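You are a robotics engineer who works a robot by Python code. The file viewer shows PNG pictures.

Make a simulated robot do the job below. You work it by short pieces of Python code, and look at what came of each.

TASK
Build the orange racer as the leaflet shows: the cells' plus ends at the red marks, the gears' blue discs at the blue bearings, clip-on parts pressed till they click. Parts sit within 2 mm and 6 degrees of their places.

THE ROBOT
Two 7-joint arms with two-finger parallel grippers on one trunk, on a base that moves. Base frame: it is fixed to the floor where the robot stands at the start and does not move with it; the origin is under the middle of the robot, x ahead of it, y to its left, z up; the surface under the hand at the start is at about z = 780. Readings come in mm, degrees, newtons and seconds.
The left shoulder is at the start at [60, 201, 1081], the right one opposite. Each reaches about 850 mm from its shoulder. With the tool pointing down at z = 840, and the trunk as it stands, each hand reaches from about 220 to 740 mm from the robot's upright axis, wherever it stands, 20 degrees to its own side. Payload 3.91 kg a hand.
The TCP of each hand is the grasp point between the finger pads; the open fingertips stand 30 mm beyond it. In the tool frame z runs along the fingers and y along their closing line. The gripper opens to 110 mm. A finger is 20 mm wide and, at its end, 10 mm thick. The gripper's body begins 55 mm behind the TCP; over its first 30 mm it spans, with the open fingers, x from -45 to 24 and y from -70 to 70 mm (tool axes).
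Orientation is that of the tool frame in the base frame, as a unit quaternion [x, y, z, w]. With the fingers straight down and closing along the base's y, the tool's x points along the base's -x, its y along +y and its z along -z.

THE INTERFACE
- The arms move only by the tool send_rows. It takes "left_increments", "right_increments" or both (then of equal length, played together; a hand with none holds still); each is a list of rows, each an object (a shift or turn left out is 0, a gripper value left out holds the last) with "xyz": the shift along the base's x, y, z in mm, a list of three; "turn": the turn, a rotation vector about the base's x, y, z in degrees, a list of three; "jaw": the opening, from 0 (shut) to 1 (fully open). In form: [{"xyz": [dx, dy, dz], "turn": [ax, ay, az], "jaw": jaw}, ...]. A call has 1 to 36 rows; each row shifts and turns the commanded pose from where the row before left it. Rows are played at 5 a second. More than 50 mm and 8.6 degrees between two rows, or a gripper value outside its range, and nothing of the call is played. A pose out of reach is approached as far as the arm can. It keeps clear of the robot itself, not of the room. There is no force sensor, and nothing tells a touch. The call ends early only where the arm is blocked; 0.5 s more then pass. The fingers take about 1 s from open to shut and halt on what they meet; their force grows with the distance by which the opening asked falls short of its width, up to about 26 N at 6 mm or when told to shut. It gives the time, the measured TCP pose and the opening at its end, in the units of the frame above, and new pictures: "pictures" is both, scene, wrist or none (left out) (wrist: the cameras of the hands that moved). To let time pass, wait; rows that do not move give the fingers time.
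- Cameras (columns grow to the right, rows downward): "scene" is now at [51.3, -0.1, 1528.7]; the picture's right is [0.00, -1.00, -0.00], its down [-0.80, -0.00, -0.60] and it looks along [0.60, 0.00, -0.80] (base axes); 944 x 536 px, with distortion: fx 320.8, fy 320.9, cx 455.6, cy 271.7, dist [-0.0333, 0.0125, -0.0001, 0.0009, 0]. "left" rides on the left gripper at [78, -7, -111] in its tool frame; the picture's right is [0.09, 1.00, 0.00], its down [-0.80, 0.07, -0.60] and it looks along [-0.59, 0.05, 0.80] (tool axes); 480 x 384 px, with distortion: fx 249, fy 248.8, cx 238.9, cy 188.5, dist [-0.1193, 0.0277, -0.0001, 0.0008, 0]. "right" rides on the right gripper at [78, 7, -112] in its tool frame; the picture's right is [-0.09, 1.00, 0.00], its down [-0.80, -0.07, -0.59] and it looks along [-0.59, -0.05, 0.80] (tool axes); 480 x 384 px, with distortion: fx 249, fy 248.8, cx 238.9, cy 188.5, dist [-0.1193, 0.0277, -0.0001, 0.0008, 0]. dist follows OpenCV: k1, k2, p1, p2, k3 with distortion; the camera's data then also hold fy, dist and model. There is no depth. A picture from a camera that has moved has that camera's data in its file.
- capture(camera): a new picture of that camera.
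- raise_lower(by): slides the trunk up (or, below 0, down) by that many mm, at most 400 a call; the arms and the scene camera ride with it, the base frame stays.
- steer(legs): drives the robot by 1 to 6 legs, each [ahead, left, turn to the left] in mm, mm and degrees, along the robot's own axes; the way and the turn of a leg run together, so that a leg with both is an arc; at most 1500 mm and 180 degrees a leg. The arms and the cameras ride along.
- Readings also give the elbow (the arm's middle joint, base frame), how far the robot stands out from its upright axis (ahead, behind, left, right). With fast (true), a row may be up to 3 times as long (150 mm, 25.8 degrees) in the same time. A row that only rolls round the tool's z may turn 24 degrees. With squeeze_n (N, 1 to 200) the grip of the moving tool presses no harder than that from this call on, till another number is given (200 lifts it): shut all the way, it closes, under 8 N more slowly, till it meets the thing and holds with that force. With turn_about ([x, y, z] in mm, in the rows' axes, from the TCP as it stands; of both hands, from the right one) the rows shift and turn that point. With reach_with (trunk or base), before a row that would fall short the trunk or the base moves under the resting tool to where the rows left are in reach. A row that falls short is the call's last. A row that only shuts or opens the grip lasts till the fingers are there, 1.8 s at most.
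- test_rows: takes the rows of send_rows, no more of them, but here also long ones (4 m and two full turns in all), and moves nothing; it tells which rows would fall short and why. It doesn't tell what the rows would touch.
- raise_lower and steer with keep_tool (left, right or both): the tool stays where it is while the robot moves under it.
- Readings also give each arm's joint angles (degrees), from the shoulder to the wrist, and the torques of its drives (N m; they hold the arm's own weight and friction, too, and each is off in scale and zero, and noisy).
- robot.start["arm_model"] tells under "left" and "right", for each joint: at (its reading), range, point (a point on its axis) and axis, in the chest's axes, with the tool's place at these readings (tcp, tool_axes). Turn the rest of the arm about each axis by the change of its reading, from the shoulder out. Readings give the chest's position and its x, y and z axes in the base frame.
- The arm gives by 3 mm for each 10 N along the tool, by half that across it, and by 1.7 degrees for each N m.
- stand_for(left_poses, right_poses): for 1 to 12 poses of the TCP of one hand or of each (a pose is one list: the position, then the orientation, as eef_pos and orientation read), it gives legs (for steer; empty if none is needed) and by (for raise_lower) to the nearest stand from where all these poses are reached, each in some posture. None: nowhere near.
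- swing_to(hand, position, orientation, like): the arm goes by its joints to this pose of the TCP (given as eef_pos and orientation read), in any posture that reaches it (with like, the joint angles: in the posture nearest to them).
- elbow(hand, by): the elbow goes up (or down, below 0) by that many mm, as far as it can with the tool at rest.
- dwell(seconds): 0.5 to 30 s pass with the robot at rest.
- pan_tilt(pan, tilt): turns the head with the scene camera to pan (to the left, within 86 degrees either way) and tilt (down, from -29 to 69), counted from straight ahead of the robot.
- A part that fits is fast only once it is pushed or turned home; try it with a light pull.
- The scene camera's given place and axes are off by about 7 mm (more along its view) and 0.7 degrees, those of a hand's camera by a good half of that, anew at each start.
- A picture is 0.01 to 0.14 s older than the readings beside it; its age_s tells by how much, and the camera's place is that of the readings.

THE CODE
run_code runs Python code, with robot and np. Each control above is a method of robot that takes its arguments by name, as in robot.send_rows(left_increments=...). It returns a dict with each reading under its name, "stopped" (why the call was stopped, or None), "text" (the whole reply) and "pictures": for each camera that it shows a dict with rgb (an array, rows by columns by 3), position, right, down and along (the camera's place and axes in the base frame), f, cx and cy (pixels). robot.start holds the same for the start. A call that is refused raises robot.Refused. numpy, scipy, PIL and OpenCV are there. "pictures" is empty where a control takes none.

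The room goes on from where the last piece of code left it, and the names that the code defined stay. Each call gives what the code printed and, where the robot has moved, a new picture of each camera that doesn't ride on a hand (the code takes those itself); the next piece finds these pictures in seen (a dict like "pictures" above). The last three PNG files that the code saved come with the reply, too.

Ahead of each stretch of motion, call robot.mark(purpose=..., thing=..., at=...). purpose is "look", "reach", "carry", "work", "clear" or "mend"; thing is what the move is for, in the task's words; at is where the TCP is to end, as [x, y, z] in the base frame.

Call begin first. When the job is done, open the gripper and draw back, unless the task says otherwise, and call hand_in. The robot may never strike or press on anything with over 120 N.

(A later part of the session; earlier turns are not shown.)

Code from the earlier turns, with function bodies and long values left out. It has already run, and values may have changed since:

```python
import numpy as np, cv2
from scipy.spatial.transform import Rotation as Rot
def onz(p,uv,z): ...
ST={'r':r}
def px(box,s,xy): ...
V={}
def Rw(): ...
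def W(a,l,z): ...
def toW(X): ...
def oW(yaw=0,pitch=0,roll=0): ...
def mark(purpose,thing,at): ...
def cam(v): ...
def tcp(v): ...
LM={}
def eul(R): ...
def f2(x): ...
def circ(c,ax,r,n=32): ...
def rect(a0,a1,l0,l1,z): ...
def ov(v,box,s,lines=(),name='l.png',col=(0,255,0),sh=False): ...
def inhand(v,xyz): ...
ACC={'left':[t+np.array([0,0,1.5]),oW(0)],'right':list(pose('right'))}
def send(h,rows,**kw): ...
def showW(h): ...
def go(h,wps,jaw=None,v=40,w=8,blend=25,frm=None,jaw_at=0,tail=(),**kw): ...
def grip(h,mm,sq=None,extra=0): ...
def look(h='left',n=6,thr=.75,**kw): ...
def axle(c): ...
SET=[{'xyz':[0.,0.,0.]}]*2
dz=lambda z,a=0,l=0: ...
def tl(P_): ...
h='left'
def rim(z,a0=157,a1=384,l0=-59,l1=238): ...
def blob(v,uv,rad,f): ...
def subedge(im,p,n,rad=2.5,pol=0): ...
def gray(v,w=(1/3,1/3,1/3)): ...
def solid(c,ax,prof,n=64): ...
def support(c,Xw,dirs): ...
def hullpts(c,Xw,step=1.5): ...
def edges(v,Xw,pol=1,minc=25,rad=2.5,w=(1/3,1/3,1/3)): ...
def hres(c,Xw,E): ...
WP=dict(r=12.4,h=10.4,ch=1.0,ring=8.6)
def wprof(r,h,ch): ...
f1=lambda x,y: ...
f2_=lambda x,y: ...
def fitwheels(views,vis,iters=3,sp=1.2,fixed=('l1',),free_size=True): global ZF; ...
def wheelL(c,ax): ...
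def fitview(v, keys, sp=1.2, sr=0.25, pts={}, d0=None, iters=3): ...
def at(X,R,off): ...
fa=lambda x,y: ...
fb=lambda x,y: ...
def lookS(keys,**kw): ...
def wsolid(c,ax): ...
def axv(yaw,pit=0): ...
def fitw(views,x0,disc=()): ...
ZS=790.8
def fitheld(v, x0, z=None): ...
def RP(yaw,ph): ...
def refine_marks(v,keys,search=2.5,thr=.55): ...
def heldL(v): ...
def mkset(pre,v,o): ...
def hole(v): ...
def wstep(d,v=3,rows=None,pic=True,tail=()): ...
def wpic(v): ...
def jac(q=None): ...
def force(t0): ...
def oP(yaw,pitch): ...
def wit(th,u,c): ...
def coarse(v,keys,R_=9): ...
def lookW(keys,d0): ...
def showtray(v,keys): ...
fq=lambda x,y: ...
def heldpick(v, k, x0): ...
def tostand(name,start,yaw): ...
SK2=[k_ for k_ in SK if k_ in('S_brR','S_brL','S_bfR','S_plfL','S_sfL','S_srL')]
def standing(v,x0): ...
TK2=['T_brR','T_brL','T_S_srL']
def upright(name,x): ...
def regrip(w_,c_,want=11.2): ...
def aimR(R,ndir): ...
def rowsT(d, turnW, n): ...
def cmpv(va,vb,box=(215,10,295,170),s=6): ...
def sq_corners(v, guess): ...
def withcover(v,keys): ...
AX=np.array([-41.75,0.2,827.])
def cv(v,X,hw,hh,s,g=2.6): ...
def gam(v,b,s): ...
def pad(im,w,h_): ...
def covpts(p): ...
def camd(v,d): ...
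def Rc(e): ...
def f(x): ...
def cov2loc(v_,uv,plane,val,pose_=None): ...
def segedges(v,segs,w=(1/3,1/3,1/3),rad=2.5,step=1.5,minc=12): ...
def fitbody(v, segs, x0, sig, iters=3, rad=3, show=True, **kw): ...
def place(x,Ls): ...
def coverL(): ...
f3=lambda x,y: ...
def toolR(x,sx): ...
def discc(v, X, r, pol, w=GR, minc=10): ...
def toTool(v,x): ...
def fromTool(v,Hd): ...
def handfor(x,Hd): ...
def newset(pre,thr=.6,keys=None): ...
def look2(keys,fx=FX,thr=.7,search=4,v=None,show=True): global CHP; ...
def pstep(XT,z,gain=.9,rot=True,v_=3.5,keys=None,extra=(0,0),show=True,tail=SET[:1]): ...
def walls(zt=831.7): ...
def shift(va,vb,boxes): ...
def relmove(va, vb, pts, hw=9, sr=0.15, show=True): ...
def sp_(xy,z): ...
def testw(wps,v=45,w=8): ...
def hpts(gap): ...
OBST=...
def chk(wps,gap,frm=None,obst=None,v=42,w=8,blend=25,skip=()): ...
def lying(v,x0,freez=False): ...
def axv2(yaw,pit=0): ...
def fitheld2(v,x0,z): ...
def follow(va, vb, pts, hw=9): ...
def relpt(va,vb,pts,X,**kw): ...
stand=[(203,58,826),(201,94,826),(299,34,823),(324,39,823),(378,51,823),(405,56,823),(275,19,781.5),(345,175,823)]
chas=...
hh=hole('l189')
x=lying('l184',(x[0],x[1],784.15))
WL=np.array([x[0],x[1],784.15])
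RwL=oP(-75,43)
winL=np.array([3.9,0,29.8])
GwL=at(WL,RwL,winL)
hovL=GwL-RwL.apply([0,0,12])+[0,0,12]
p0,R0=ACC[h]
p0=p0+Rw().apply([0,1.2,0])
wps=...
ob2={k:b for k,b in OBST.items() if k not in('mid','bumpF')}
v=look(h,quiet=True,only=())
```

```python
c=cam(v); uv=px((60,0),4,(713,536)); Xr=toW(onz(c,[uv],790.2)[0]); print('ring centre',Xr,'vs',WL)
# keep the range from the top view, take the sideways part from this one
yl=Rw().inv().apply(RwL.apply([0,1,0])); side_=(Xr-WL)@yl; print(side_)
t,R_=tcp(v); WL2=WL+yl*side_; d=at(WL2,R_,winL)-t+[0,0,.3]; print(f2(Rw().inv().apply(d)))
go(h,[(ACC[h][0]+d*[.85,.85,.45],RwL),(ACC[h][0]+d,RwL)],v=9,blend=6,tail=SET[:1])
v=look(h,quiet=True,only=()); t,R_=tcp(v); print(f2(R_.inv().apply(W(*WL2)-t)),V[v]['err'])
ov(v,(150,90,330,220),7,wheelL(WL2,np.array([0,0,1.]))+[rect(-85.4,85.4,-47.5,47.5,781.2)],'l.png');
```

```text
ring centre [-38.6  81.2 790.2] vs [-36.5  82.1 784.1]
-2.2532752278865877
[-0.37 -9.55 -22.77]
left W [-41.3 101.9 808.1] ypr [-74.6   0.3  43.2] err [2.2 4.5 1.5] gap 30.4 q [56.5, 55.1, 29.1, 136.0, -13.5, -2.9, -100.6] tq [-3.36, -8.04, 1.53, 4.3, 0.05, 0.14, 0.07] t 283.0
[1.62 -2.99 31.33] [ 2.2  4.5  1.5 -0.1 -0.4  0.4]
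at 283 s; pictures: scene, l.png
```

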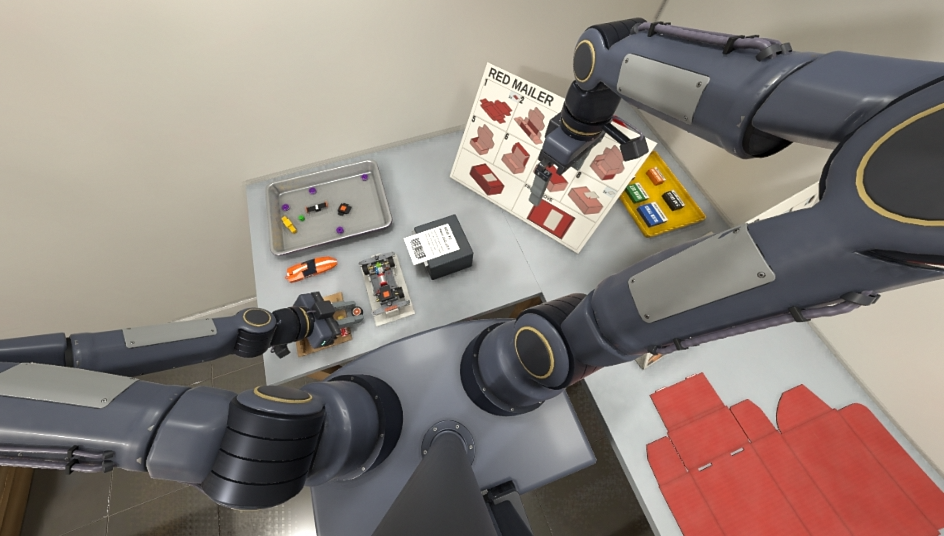

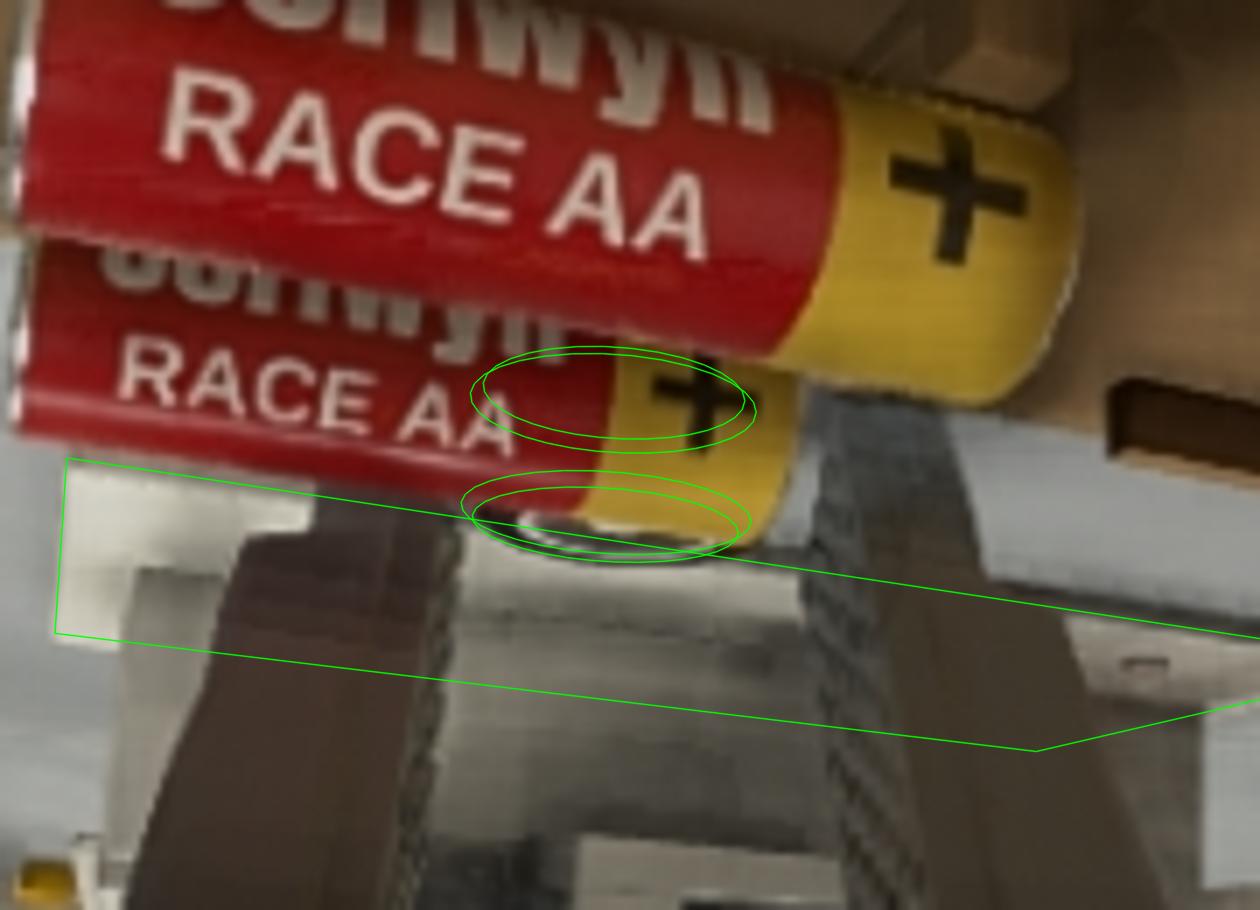

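```python
d=R_.apply([-2.1,-2.2,1.5]); print(f2(Rw().inv().apply(d)))
send(h,[{'xyz':[float(a) for a in d]}]+SET); 
v=look(h,quiet=True,only=()); t,R_=tcp(v); w=R_.inv().apply(W(*WL2)-t); print(f2(w),V[v]['err'])
if abs(w[0]-3.7)<1.6 and abs(w[2]-29.8)<1.6:
    grip(h,0); v=look(h,quiet=True,only=()); t,R_=tcp(v); winL=R_.inv().apply(W(*WL2)-t)*[1,0,1]; print(f2(winL))
ov(v,(150,90,330,220),7,wheelL(WL2,np.array([0,0,1.]))+[rect(-85.4,85.4,-47.5,47.5,781.2)],'l.png');
```

```text
[-1.45 -3.05 0.33]
[5.05 -0.56 30.71] [ 2.2  4.1  3.1 -0.1 -0.1  0.3]
left W [-42.3  98.2 810. ] ypr [-74.5   0.2  43.2] err [2.7 3.8 3.1] gap 25.0 q [55.4, 55.3, 28.8, 136.4, -13.2, -3.8, -100.3] tq [-3.05, -8.82, 2.35, 4.23, 0.0, -0.04, 0.05] t 285.1
[5.32 -0.00 30.45]
at 285 s; pictures: scene, l.png
```

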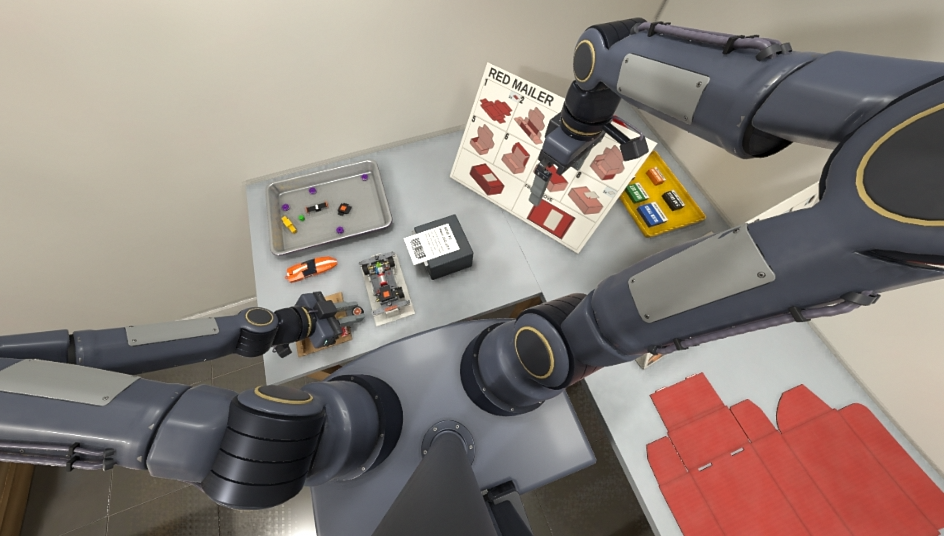

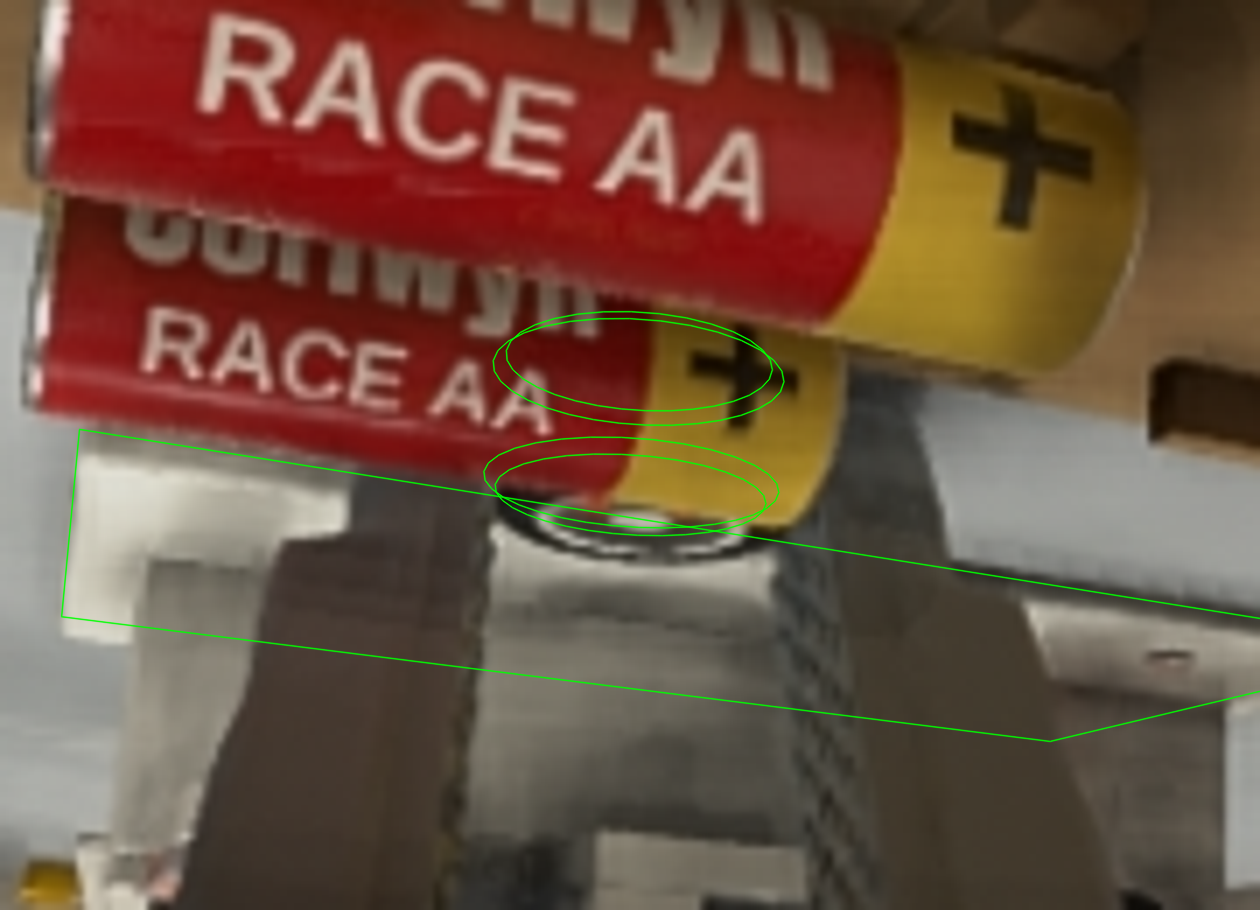

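```python
winL=np.array([3.8,0,28.9]); p0,R0=ACC[h]; RS2=oP(0,-47)
wps=[(p0+[0,0,30],oP(-72,38)),(at((0,84,835),oP(-38,0),winL),oP(-38,0)),(at((30,84,818),oP(-5,-40),winL),oP(-5,-40)),(at((36,84,790.8+7),RS2,winL),RS2)]
print(chk(wps,25,v=30,w=7.5))
mark('mend','fallen front wheel: stand it on its tread',at((36,84,790.8),RS2,winL))
go(h,wps,v=30,w=7.5,blend=20,tail=SET)
v=lookS(SK2,search=5); c_=inhand(v,winL); print(f2(c_),V[v]['err'])
ov(v,(150,60,330,220),7,wheelL(c_,np.array([1.,0,0])),'l.png');
```

```text
{'bumpF': (15.3, 'f'), 'bumpR': (6.8, 'f2'), 'mid': (20.7, 'f2'), 'wheelsR': (13.8, 'f2'), 'plate': (14.6, 'f'), 'table': (4.3, 'f'), 'cells': (8.3, 'f2'), 'board': (14.1, 'f'), 'holders': (6.4, 'f2'), 'body': (16.3, 'b')}
left W [ 60.1  86.4 817. ] ypr [ -0.2   0.1 -46.6] err [0.4 2.4 2.3] gap 25.0 q [-31.2, 82.3, -49.3, 76.3, 31.8, 88.9, -13.2] tq [-5.58, -12.61, -2.17, -2.46, -0.18, 0.85, 0.01] t 289.7
l195 tip [40.87 85.66 796.15] ypr [-0.31 0.04 -46.29] sd [0.13 0.15 0.32] d [2.04 -1.67 -0.12 -0.18 -0.31 -0.13] n 15 bad ['S_rib0'] rms [0.16]
[39.04 85.67 799.66] [ 2.8  1.5  2.1  0.  -0.7 -0.3]
at 290 s; pictures: scene, l.png
```

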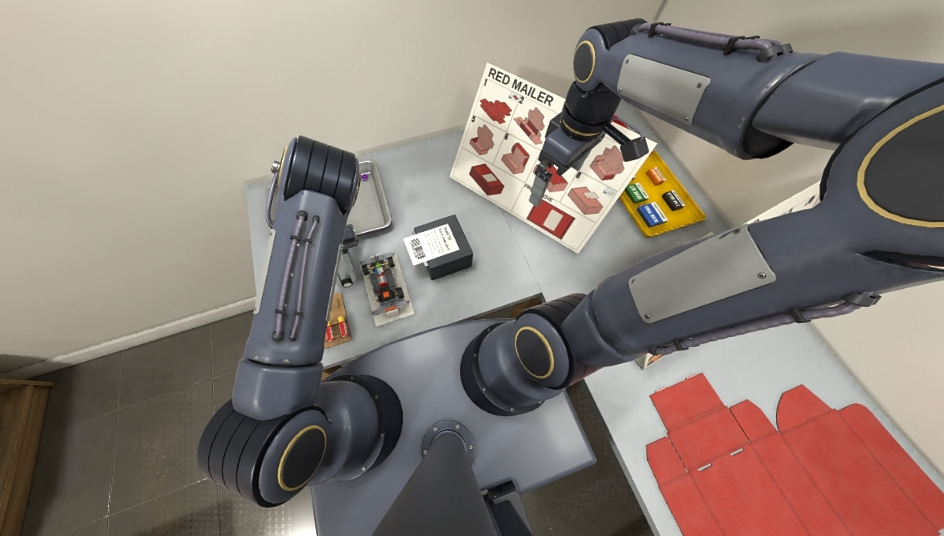

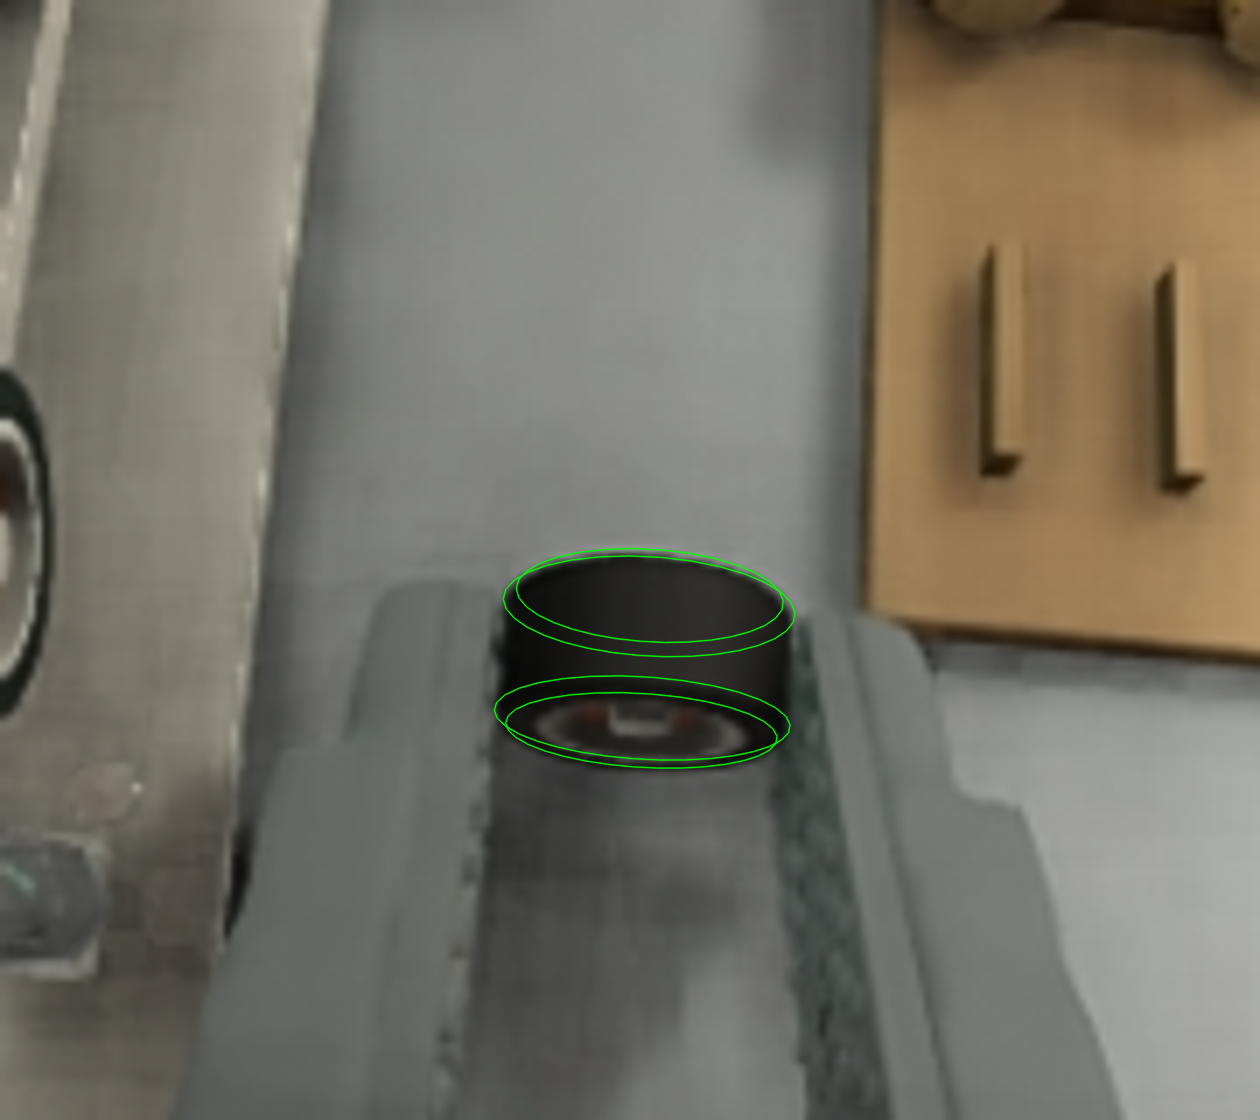

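```python
send(h,[dz(-5,0,-.8),dz(-3.1,0,-.6)]+SET[:1]); v=lookS(SK2,search=4); c_=inhand(v,winL); print(f2(c_),V[v]['err'],ST['r']['left_joint torques'])
```

```text
l196 tip [40.35 84.11 788.66] ypr [-0.39 0.13 -46.39] sd [0.12 0.12 0.32] d [1.05 -0.34 -0.95 -0.19 -0.33 -0.17] n 16 bad [] rms [0.11]
[38.52 84.11 792.17] [ 2.3  1.3  2.7  0.1 -0.6 -0.4] [-4.47, -10.66, -1.36, -2.6, 0.11, -0.03, 0.06]
at 290 s; pictures: scene
```

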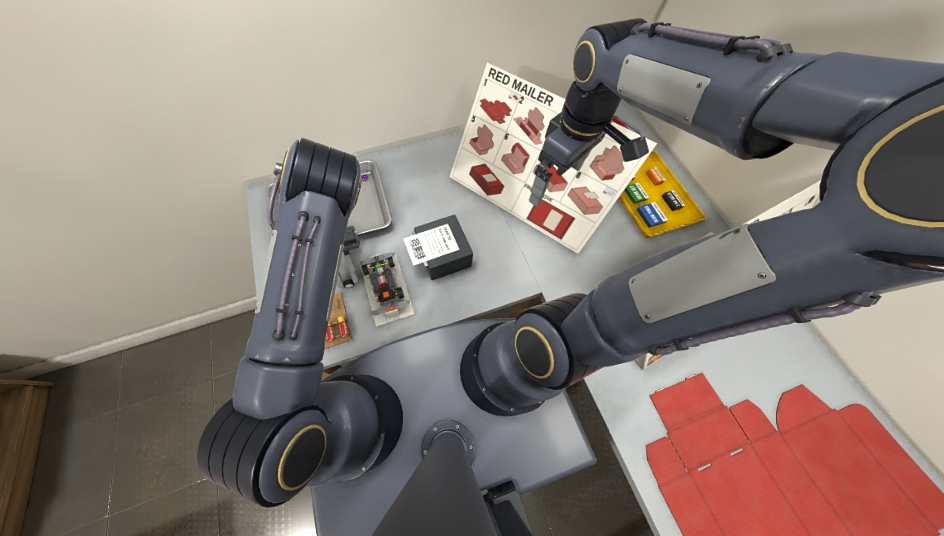

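```python
send(h,[dz(-0.7),{'jaw':31/110.}]); showW(h); v=lookS(SK2,search=4); x=standing(v,[c_[0],c_[1],0]); t,R_=tcp(v); print(f2(R_.inv().apply(W(x[0],x[1],ZS)-t)),V[v]['err'])
ov(v,(150,90,330,220),7,wheelL((x[0],x[1],ZS),axv(x[2])),'l.png');
```

```text
left W [ 62.2  84.3 808.5] ypr [ -0.2   0.2 -46.8] err [2.5 1.7 2.6] gap 30.9 q [-30.6, 83.5, -48.7, 75.3, 32.0, 88.6, -12.8] tq [-5.13, -12.8, -2.14, -2.21, -0.13, 0.79, 0.01] t 291.4
l197 tip [41.41 84.10 786.88] ypr [-0.34 0.15 -46.44] sd [0.12 0.12 0.31] d [0.78 -0.69 -0.95 -0.15 -0.29 -0.12] n 16 bad [] rms [0.09]
standing [38.56 83.13 -0.06] 0.19 63
[4.80 -0.97 29.36] [ 3.4  1.3  1.6  0.2 -0.6 -0.3]
at 292 s; pictures: scene, l.png
```

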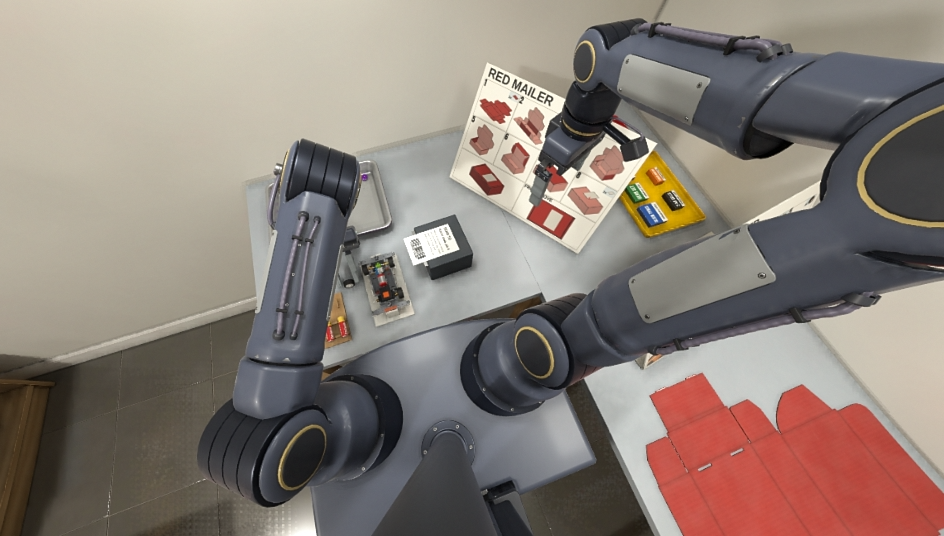

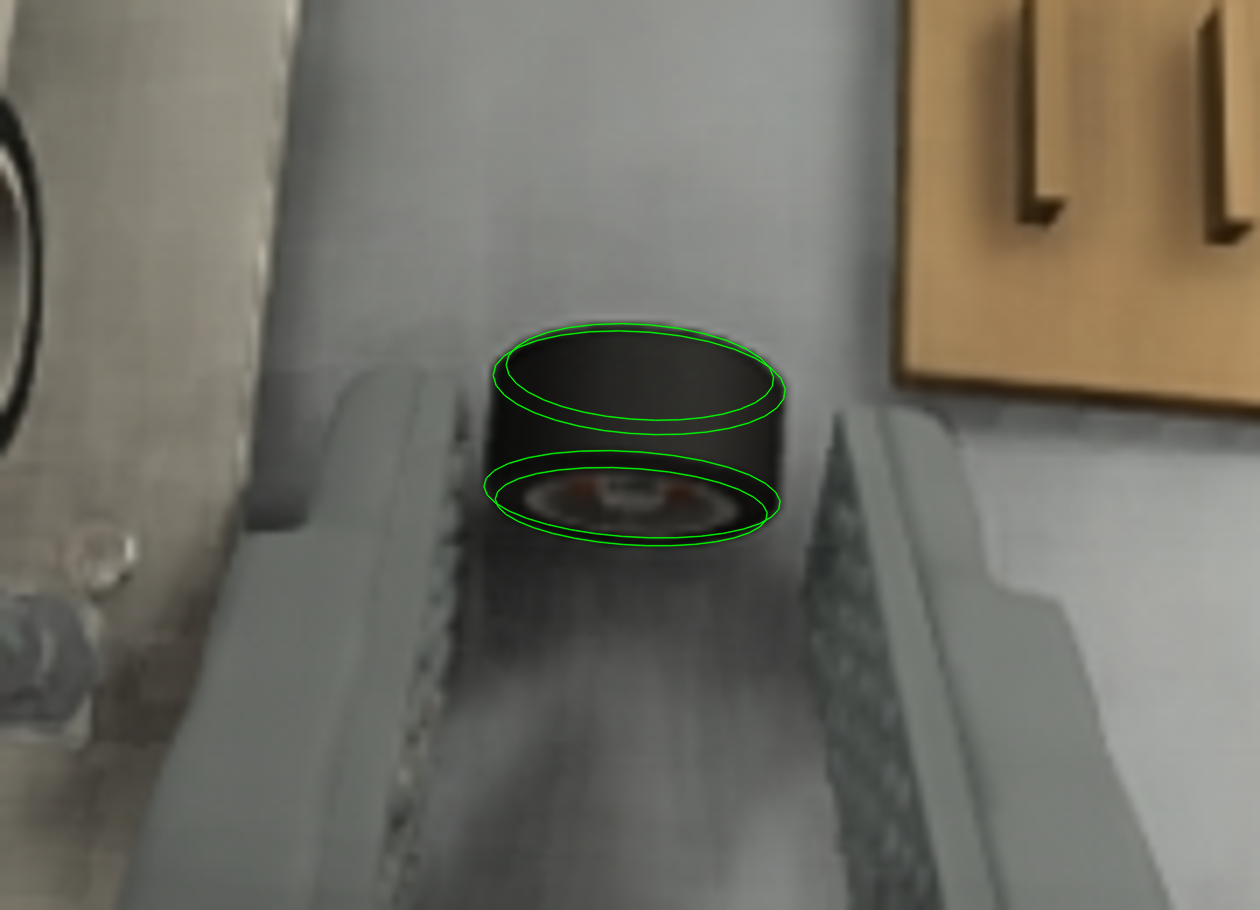

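```python
cw=np.array([x[0],x[1],ZS]); e_=np.array([1.8,1.3,1.3]); Rv=oW(0); wv=np.array([11,0,26.9])
wps=[(at(cw-e_+(-1,0,3),oP(0,-30),(6,0,28.5)),oP(0,-30)),(at(cw-e_+(0,0,2),oP(0,-15),(9,0,27.5)),oP(0,-15)),(at(cw-e_,Rv,wv),Rv)]
mark('mend','fallen front wheel: upright grip',at(cw,Rv,wv))
go(h,wps,jaw=35,jaw_at=0,v=20,w=7.5,tail=SET)
v=lookS(TK2,search=5); w,n,c2,ax=fitheld2(v,[cw[0],cw[1],0,0],ZS); print(f2(w),n.round(3).tolist(),V[v]['err'])
ov(v,(150,90,330,220),7,wheelL(c2,ax),'l.png');
```

```text
left W [ 49.7  83.6 817.3] ypr [0.1 0.4 0.4] err [2.  1.8 0.9] gap 34.9 q [-47.5, 63.9, -47.4, 116.3, 53.9, 27.8, -32.1] tq [-4.18, -8.82, -1.85, -2.19, -0.07, -0.01, 0.12] t 294.7
l198 tip [49.85 82.93 786.45] ypr [0.22 0.37 0.15] sd [0.06 0.05 0.16] d [-0.25 -0.84 -0.85 0.04 0.25 0.16] n 10 bad ['T_rib0', 'T_rib3'] rms [0.14]
wheel [38.60 82.70 -0.30 0.15] cost 0.55 104
[11.24 -0.15 25.62] [1.0, 0.009, -0.005] [ 2.   0.9  0.1  0.4 -0.1  0.2]
at 295 s; pictures: scene, l.png
```

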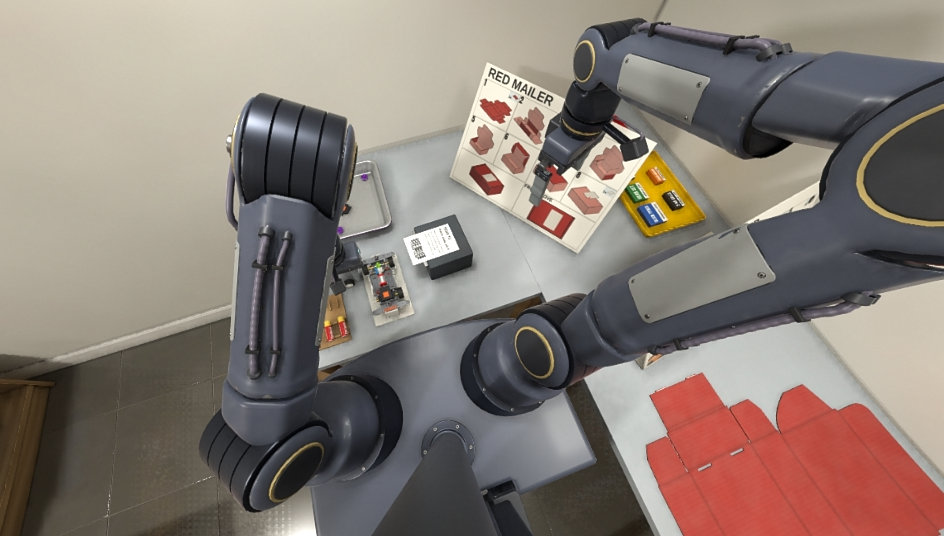

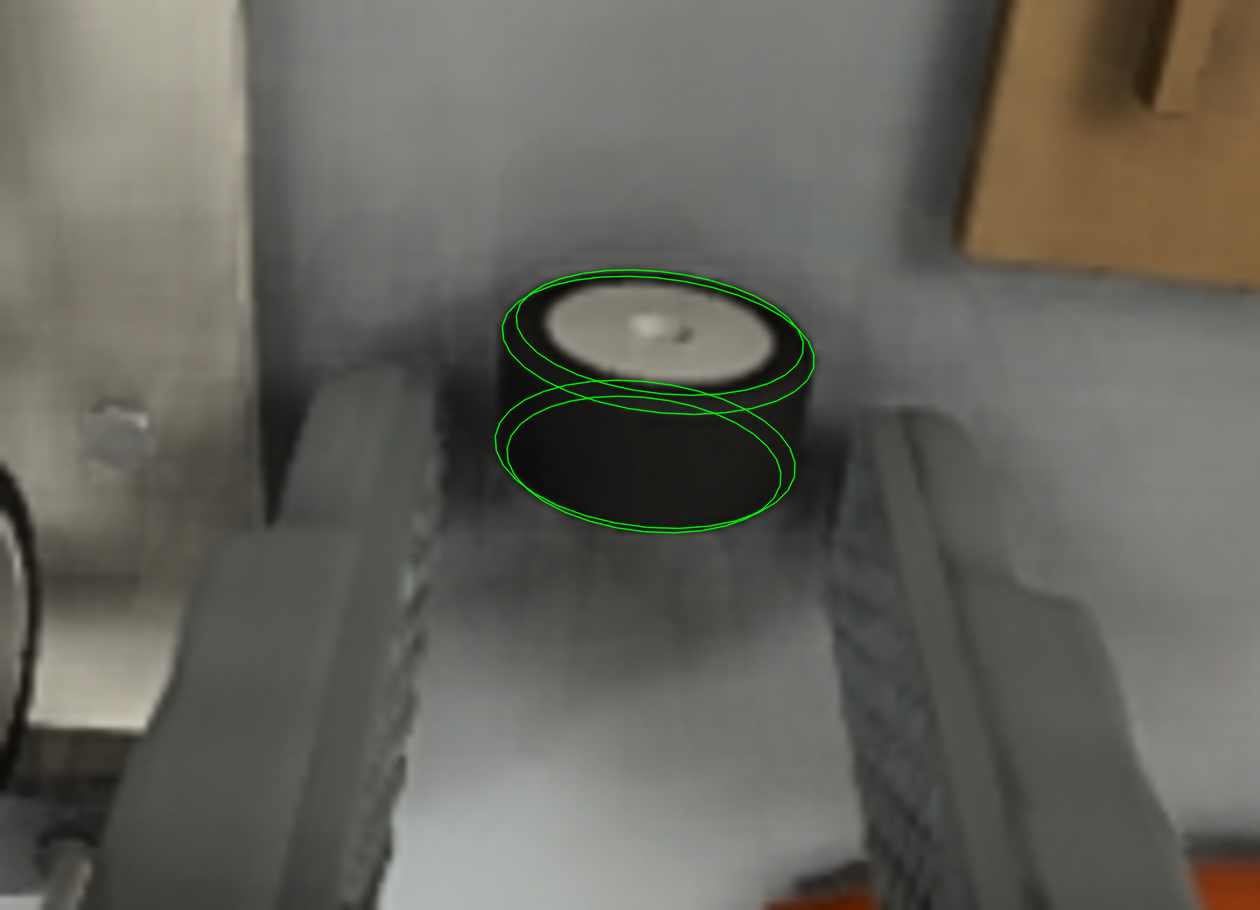

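```python
send(h,[dz(1.2),{'jaw':0.}]); showW(h)
v=lookS(TK2,search=4); win,nin,c2,ax=fitheld2(v,[38.6,82.8,0,0],ZS); print(f2(win),nin.round(3).tolist(),V[v]['err'])
for k in range(131,137): print(k,V['l%d'%k]['err'][:3],list(V['l%d'%k]['obs']))
ov(v,(195,110,295,190),10,wheelL(c2,ax)+[circ(c2-ax*WP['zd'],ax,WP['rd'])],'l.png');
```

```text
left W [ 50.6  85.  818.6] ypr [0.1 0.3 0.2] err [2.9 3.1 1. ] gap 24.9 q [-47.7, 63.7, -47.7, 116.5, 53.6, 28.0, -32.0] tq [-3.89, -8.94, -1.63, -1.91, -0.03, -0.07, 0.02] t 295.6
l199 tip [49.31 83.95 788.26] ypr [0.27 0.38 0.34] sd [0.06 0.06 0.21] d [-1.82 -0.67 -0.34 0.06 -0.18 0.21] n 11 bad ['T_rib3'] rms [0.13]
wheel [38.95 84.01 -0.04 -0.76] cost 1.91 94
[10.35 0.12 27.40] [1.0, 0.005, 0.007] [ 1.4  1.9  0.7  0.4 -0.3  0.3]
131 [ 1.2 -0.6 -1.9] ['hfRo', 'hfRi', 'hfLi', 'hfLo', 'hrLi', 'hrLo', 'plusL', 'minL', 'minR', 'oL1', 'redL']
132 [ 1.7 -0.4 -1.2] ['B_hrLi', 'B_hrLo', 'B_hfRo', 'B_hfRi', 'B_hfLi', 'B_hfLo', 'B_plusL', 'B_minL', 'B_minR', 'B_redL', 'B_oL1']
133 [ 1.1  0.3 -2.3] ['B_hrLi', 'B_hrLo', 'B_hfRo', 'B_hfRi', 'B_hfLi', 'B_hfLo', 'B_plusL', 'B_minL', 'B_minR', 'B_redL', 'B_oL1']
134 [ 1.7  3.7 -2.8] ['B_hrLi', 'B_hrLo', 'B_hfRo', 'B_hfRi', 'B_hfLi', 'B_hfLo', 'B_plusL', 'B_minL', 'B_minR', 'B_oL1']
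135 [ 0.6 -1.9 -1.9] ['B_hrLi', 'B_hrLo', 'B_hfRo', 'B_hfRi', 'B_hfLi', 'B_hfLo', 'B_plusL', 'B_minL', 'B_minR', 'B_redL', 'B_oL1']
136 [ 1.3 -0.6 -1.6] ['B_hrLi', 'B_hrLo', 'B_hfRo', 'B_hfRi', 'B_hfLi', 'B_hfLo', 'B_plusL', 'B_minL', 'B_minR', 'B_oL1']
at 296 s; pictures: scene, l.png
```

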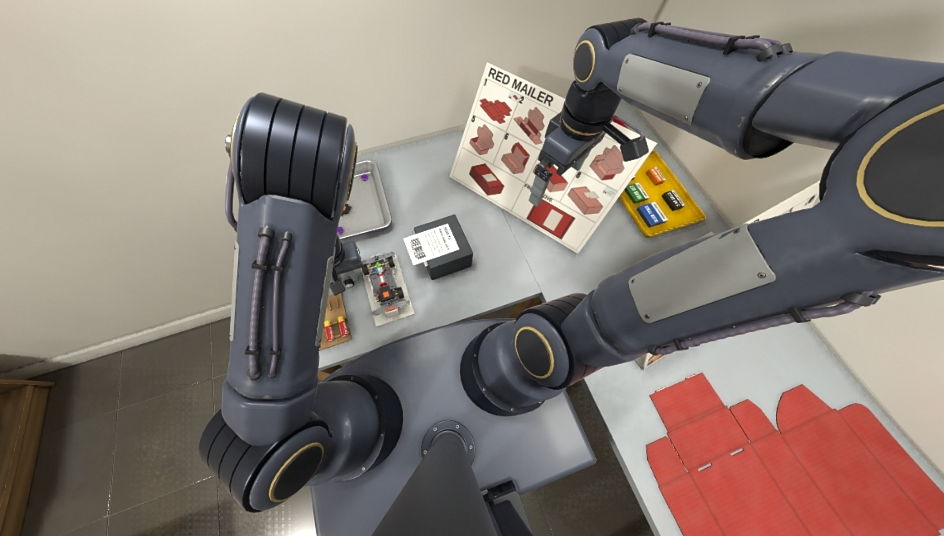

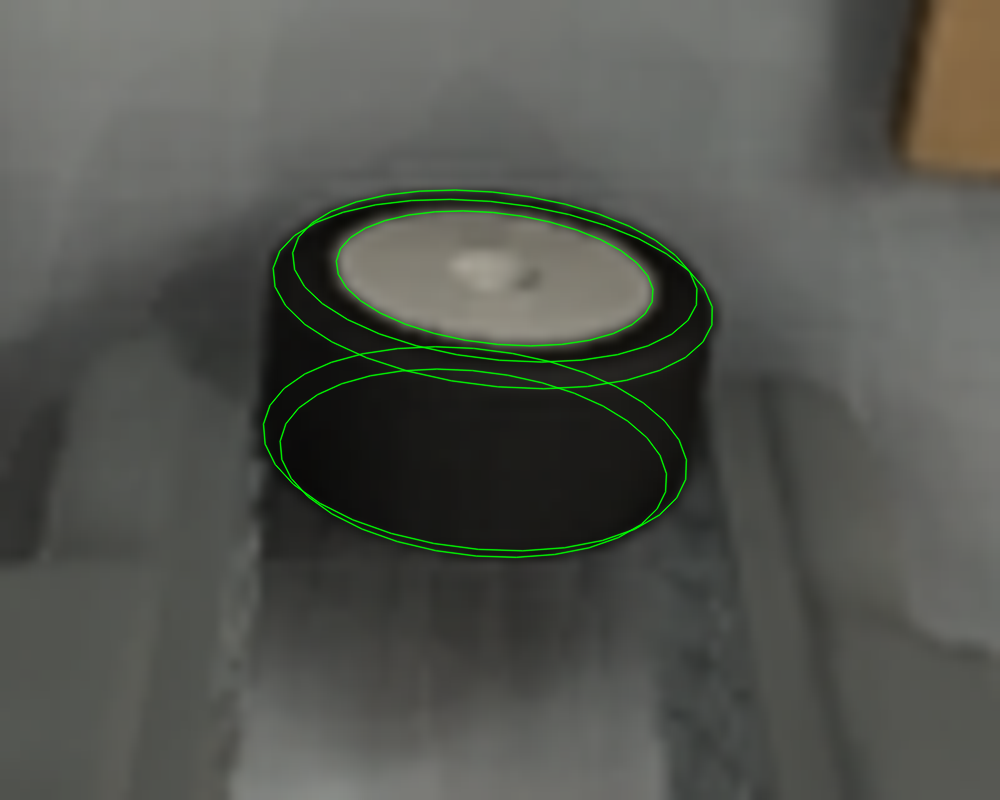

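```python
KS=[k for k in LM if k.startswith('B_')]
RA=aimR(oW(90,0,29),np.array([0,-1.,0])); print(eul(RA),eul(tcp('l133')[1])); assert abs(eul(RA)[1]-29)<2
off=win+nin*WP['zd']; p0,R0=ACC[h]; Rm_=Rot.from_rotvec(.5*(RA*R0.inv()).as_rotvec())*R0
e_=np.array([1.5,1.5,.5])
wps=[(p0+[0,0,28],oW(6)),(at((-5,68,838),Rm_,off),Rm_),(at((-41.8,50,832)-e_,RA,off),RA),(at((-41.8,39,827.5)-e_,RA,off),RA)]
ob2={k:b for k,b in OBST.items() if k not in('mid','bumpF')}; ob2.update(car=(-58,58,-25,25,778,841),post=(-67,-64.4,38.7,41.3,820,830.5),bump=(-73,-58,-45,45,778,823)); print(chk(wps,25,obst=ob2,v=28,w=7.5,blend=15))
mark('mend','left front wheel back onto its axle',at((-41.8,25.2,827),RA,off))
go(h,wps,v=28,w=7.5,blend=15,tail=SET)
v=lookS(KS,search=5); print(f2(hole(v)),V[v]['err']); wpic(v)
```

```text
[90.3 29.  -0.3] [89.5 28.8 -0.8]
{'bumpR': (8.5, 'f2'), 'wheelsR': (14.0, 'f2'), 'plate': (14.9, 'f'), 'table': (12.5, 'f'), 'board': (13.7, 'f'), 'holders': (19.0, 'f'), 'car': (18.0, 'f2'), 'bump': (6.7, 'f'), 'post': (4.3, 'f')}
left W [-30.4  55.2 851.8] ypr [90.2 29.2 -0. ] err [-0.4  1.3  0.9] gap 24.9 q [-61.4, 82.3, -67.3, 110.9, 55.8, 76.5, 59.5] tq [-3.15, -9.49, -3.04, -1.04, -0.14, 0.37, -0.03] t 299.3
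l200 tip [-44.43 54.84 826.23] ypr [90.05 29.50 0.25] sd [0.07 0.06 0.28] d [0.53 -0.68 0.54 0.32 0.18 -0.30] n 7 bad [] rms [0.06]
[-43.32 38.62 828.47] [ 0.3  0.8  1.5  0.4  0.5 -0.5]
at 299 s; pictures: scene, l.png
```

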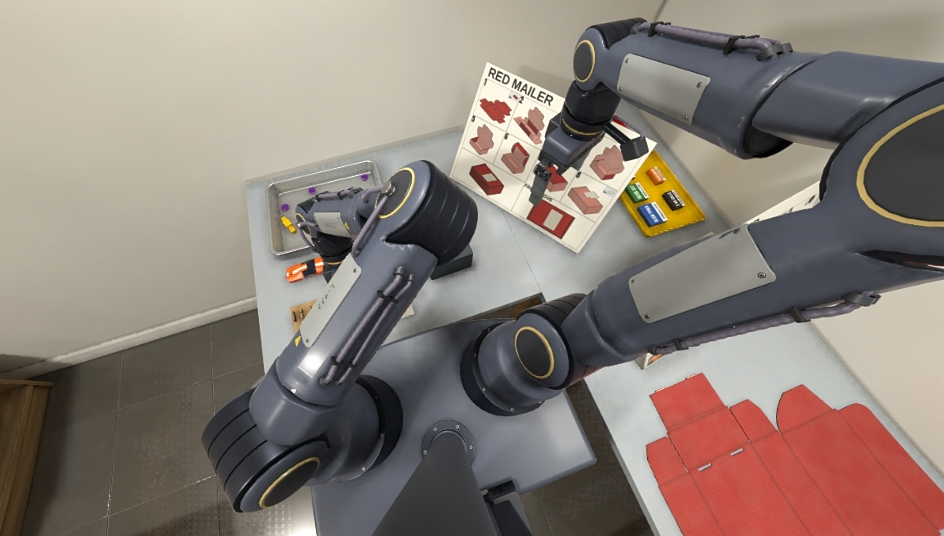

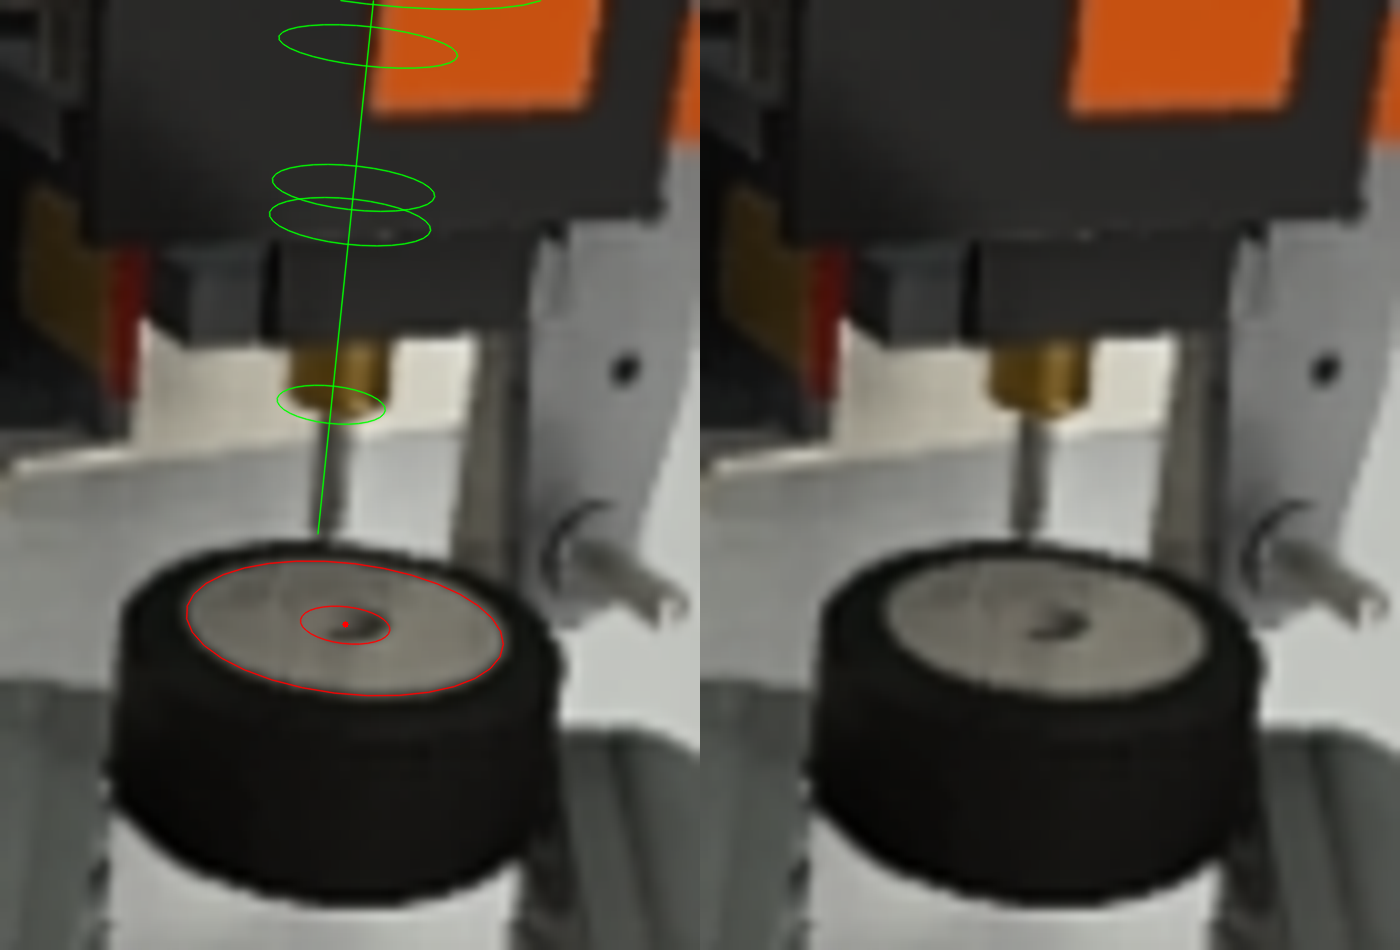

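```python
d=[1.1,-4.9,-1.4]; b=wstep(d,rows=rowsT(d,[0,0,1.0],2),tail=SET[:1])
```

```text
l201 cmd [1.10 -4.90 -1.40] got [1.62 -4.32 -1.52] hole [-41.70 34.31 826.95] ypr [91.11 29.58 0.45] n 8 err [0.92 1.32 1.38] gap 24.9 tq [-3.29, -9.5, -3.06, -1.0, -0.14, 0.59, 0.06]
at 300 s; pictures: scene, l.png
```

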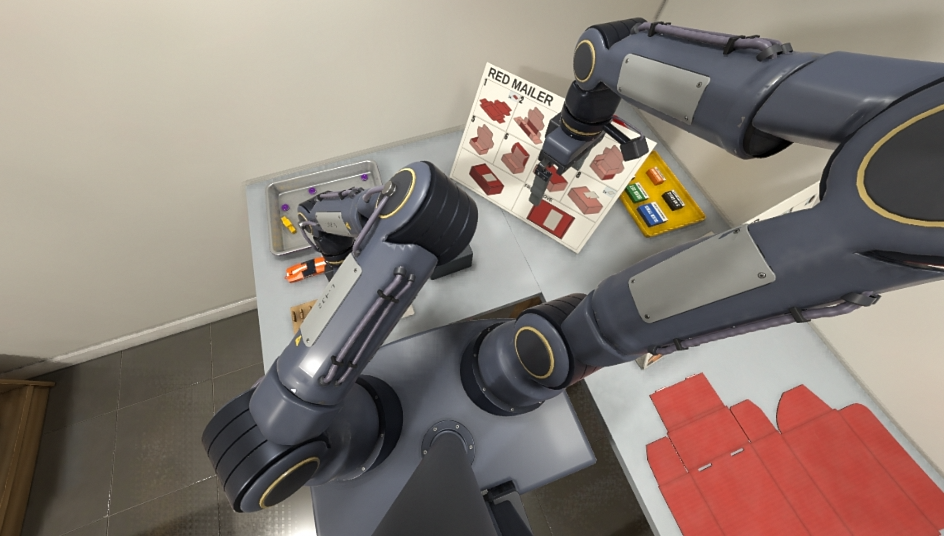

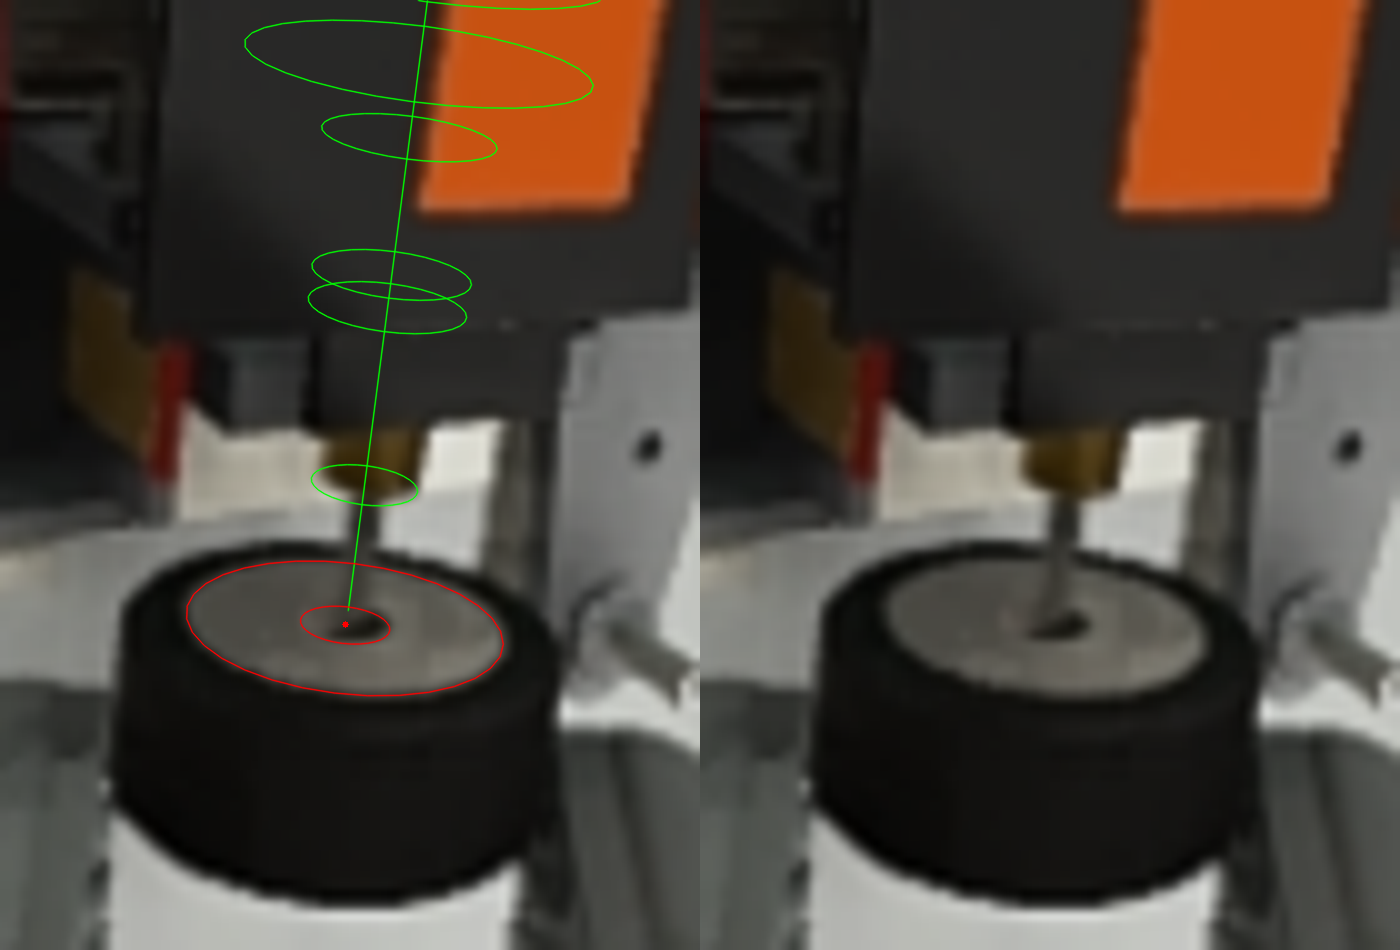

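```python
TQ0=list(ST['r']['left_joint torques'])
b=wstep([-0.3,-5.2,0],v=2.0,tail=SET[:1]); print(f2(force(TQ0)))
```

```text
l202 cmd [-0.30 -5.20 0.00] got [0.28 -5.72 -1.18] hole [-41.42 28.59 825.77] ypr [90.88 29.67 0.17] n 6 err [1.56 0.88 0.11] gap 24.9 tq [-3.87, -10.23, -3.42, -0.56, -0.12, 0.38, 0.07]
[0.94 0.20 1.05]
at 301 s; pictures: scene, l.png
```

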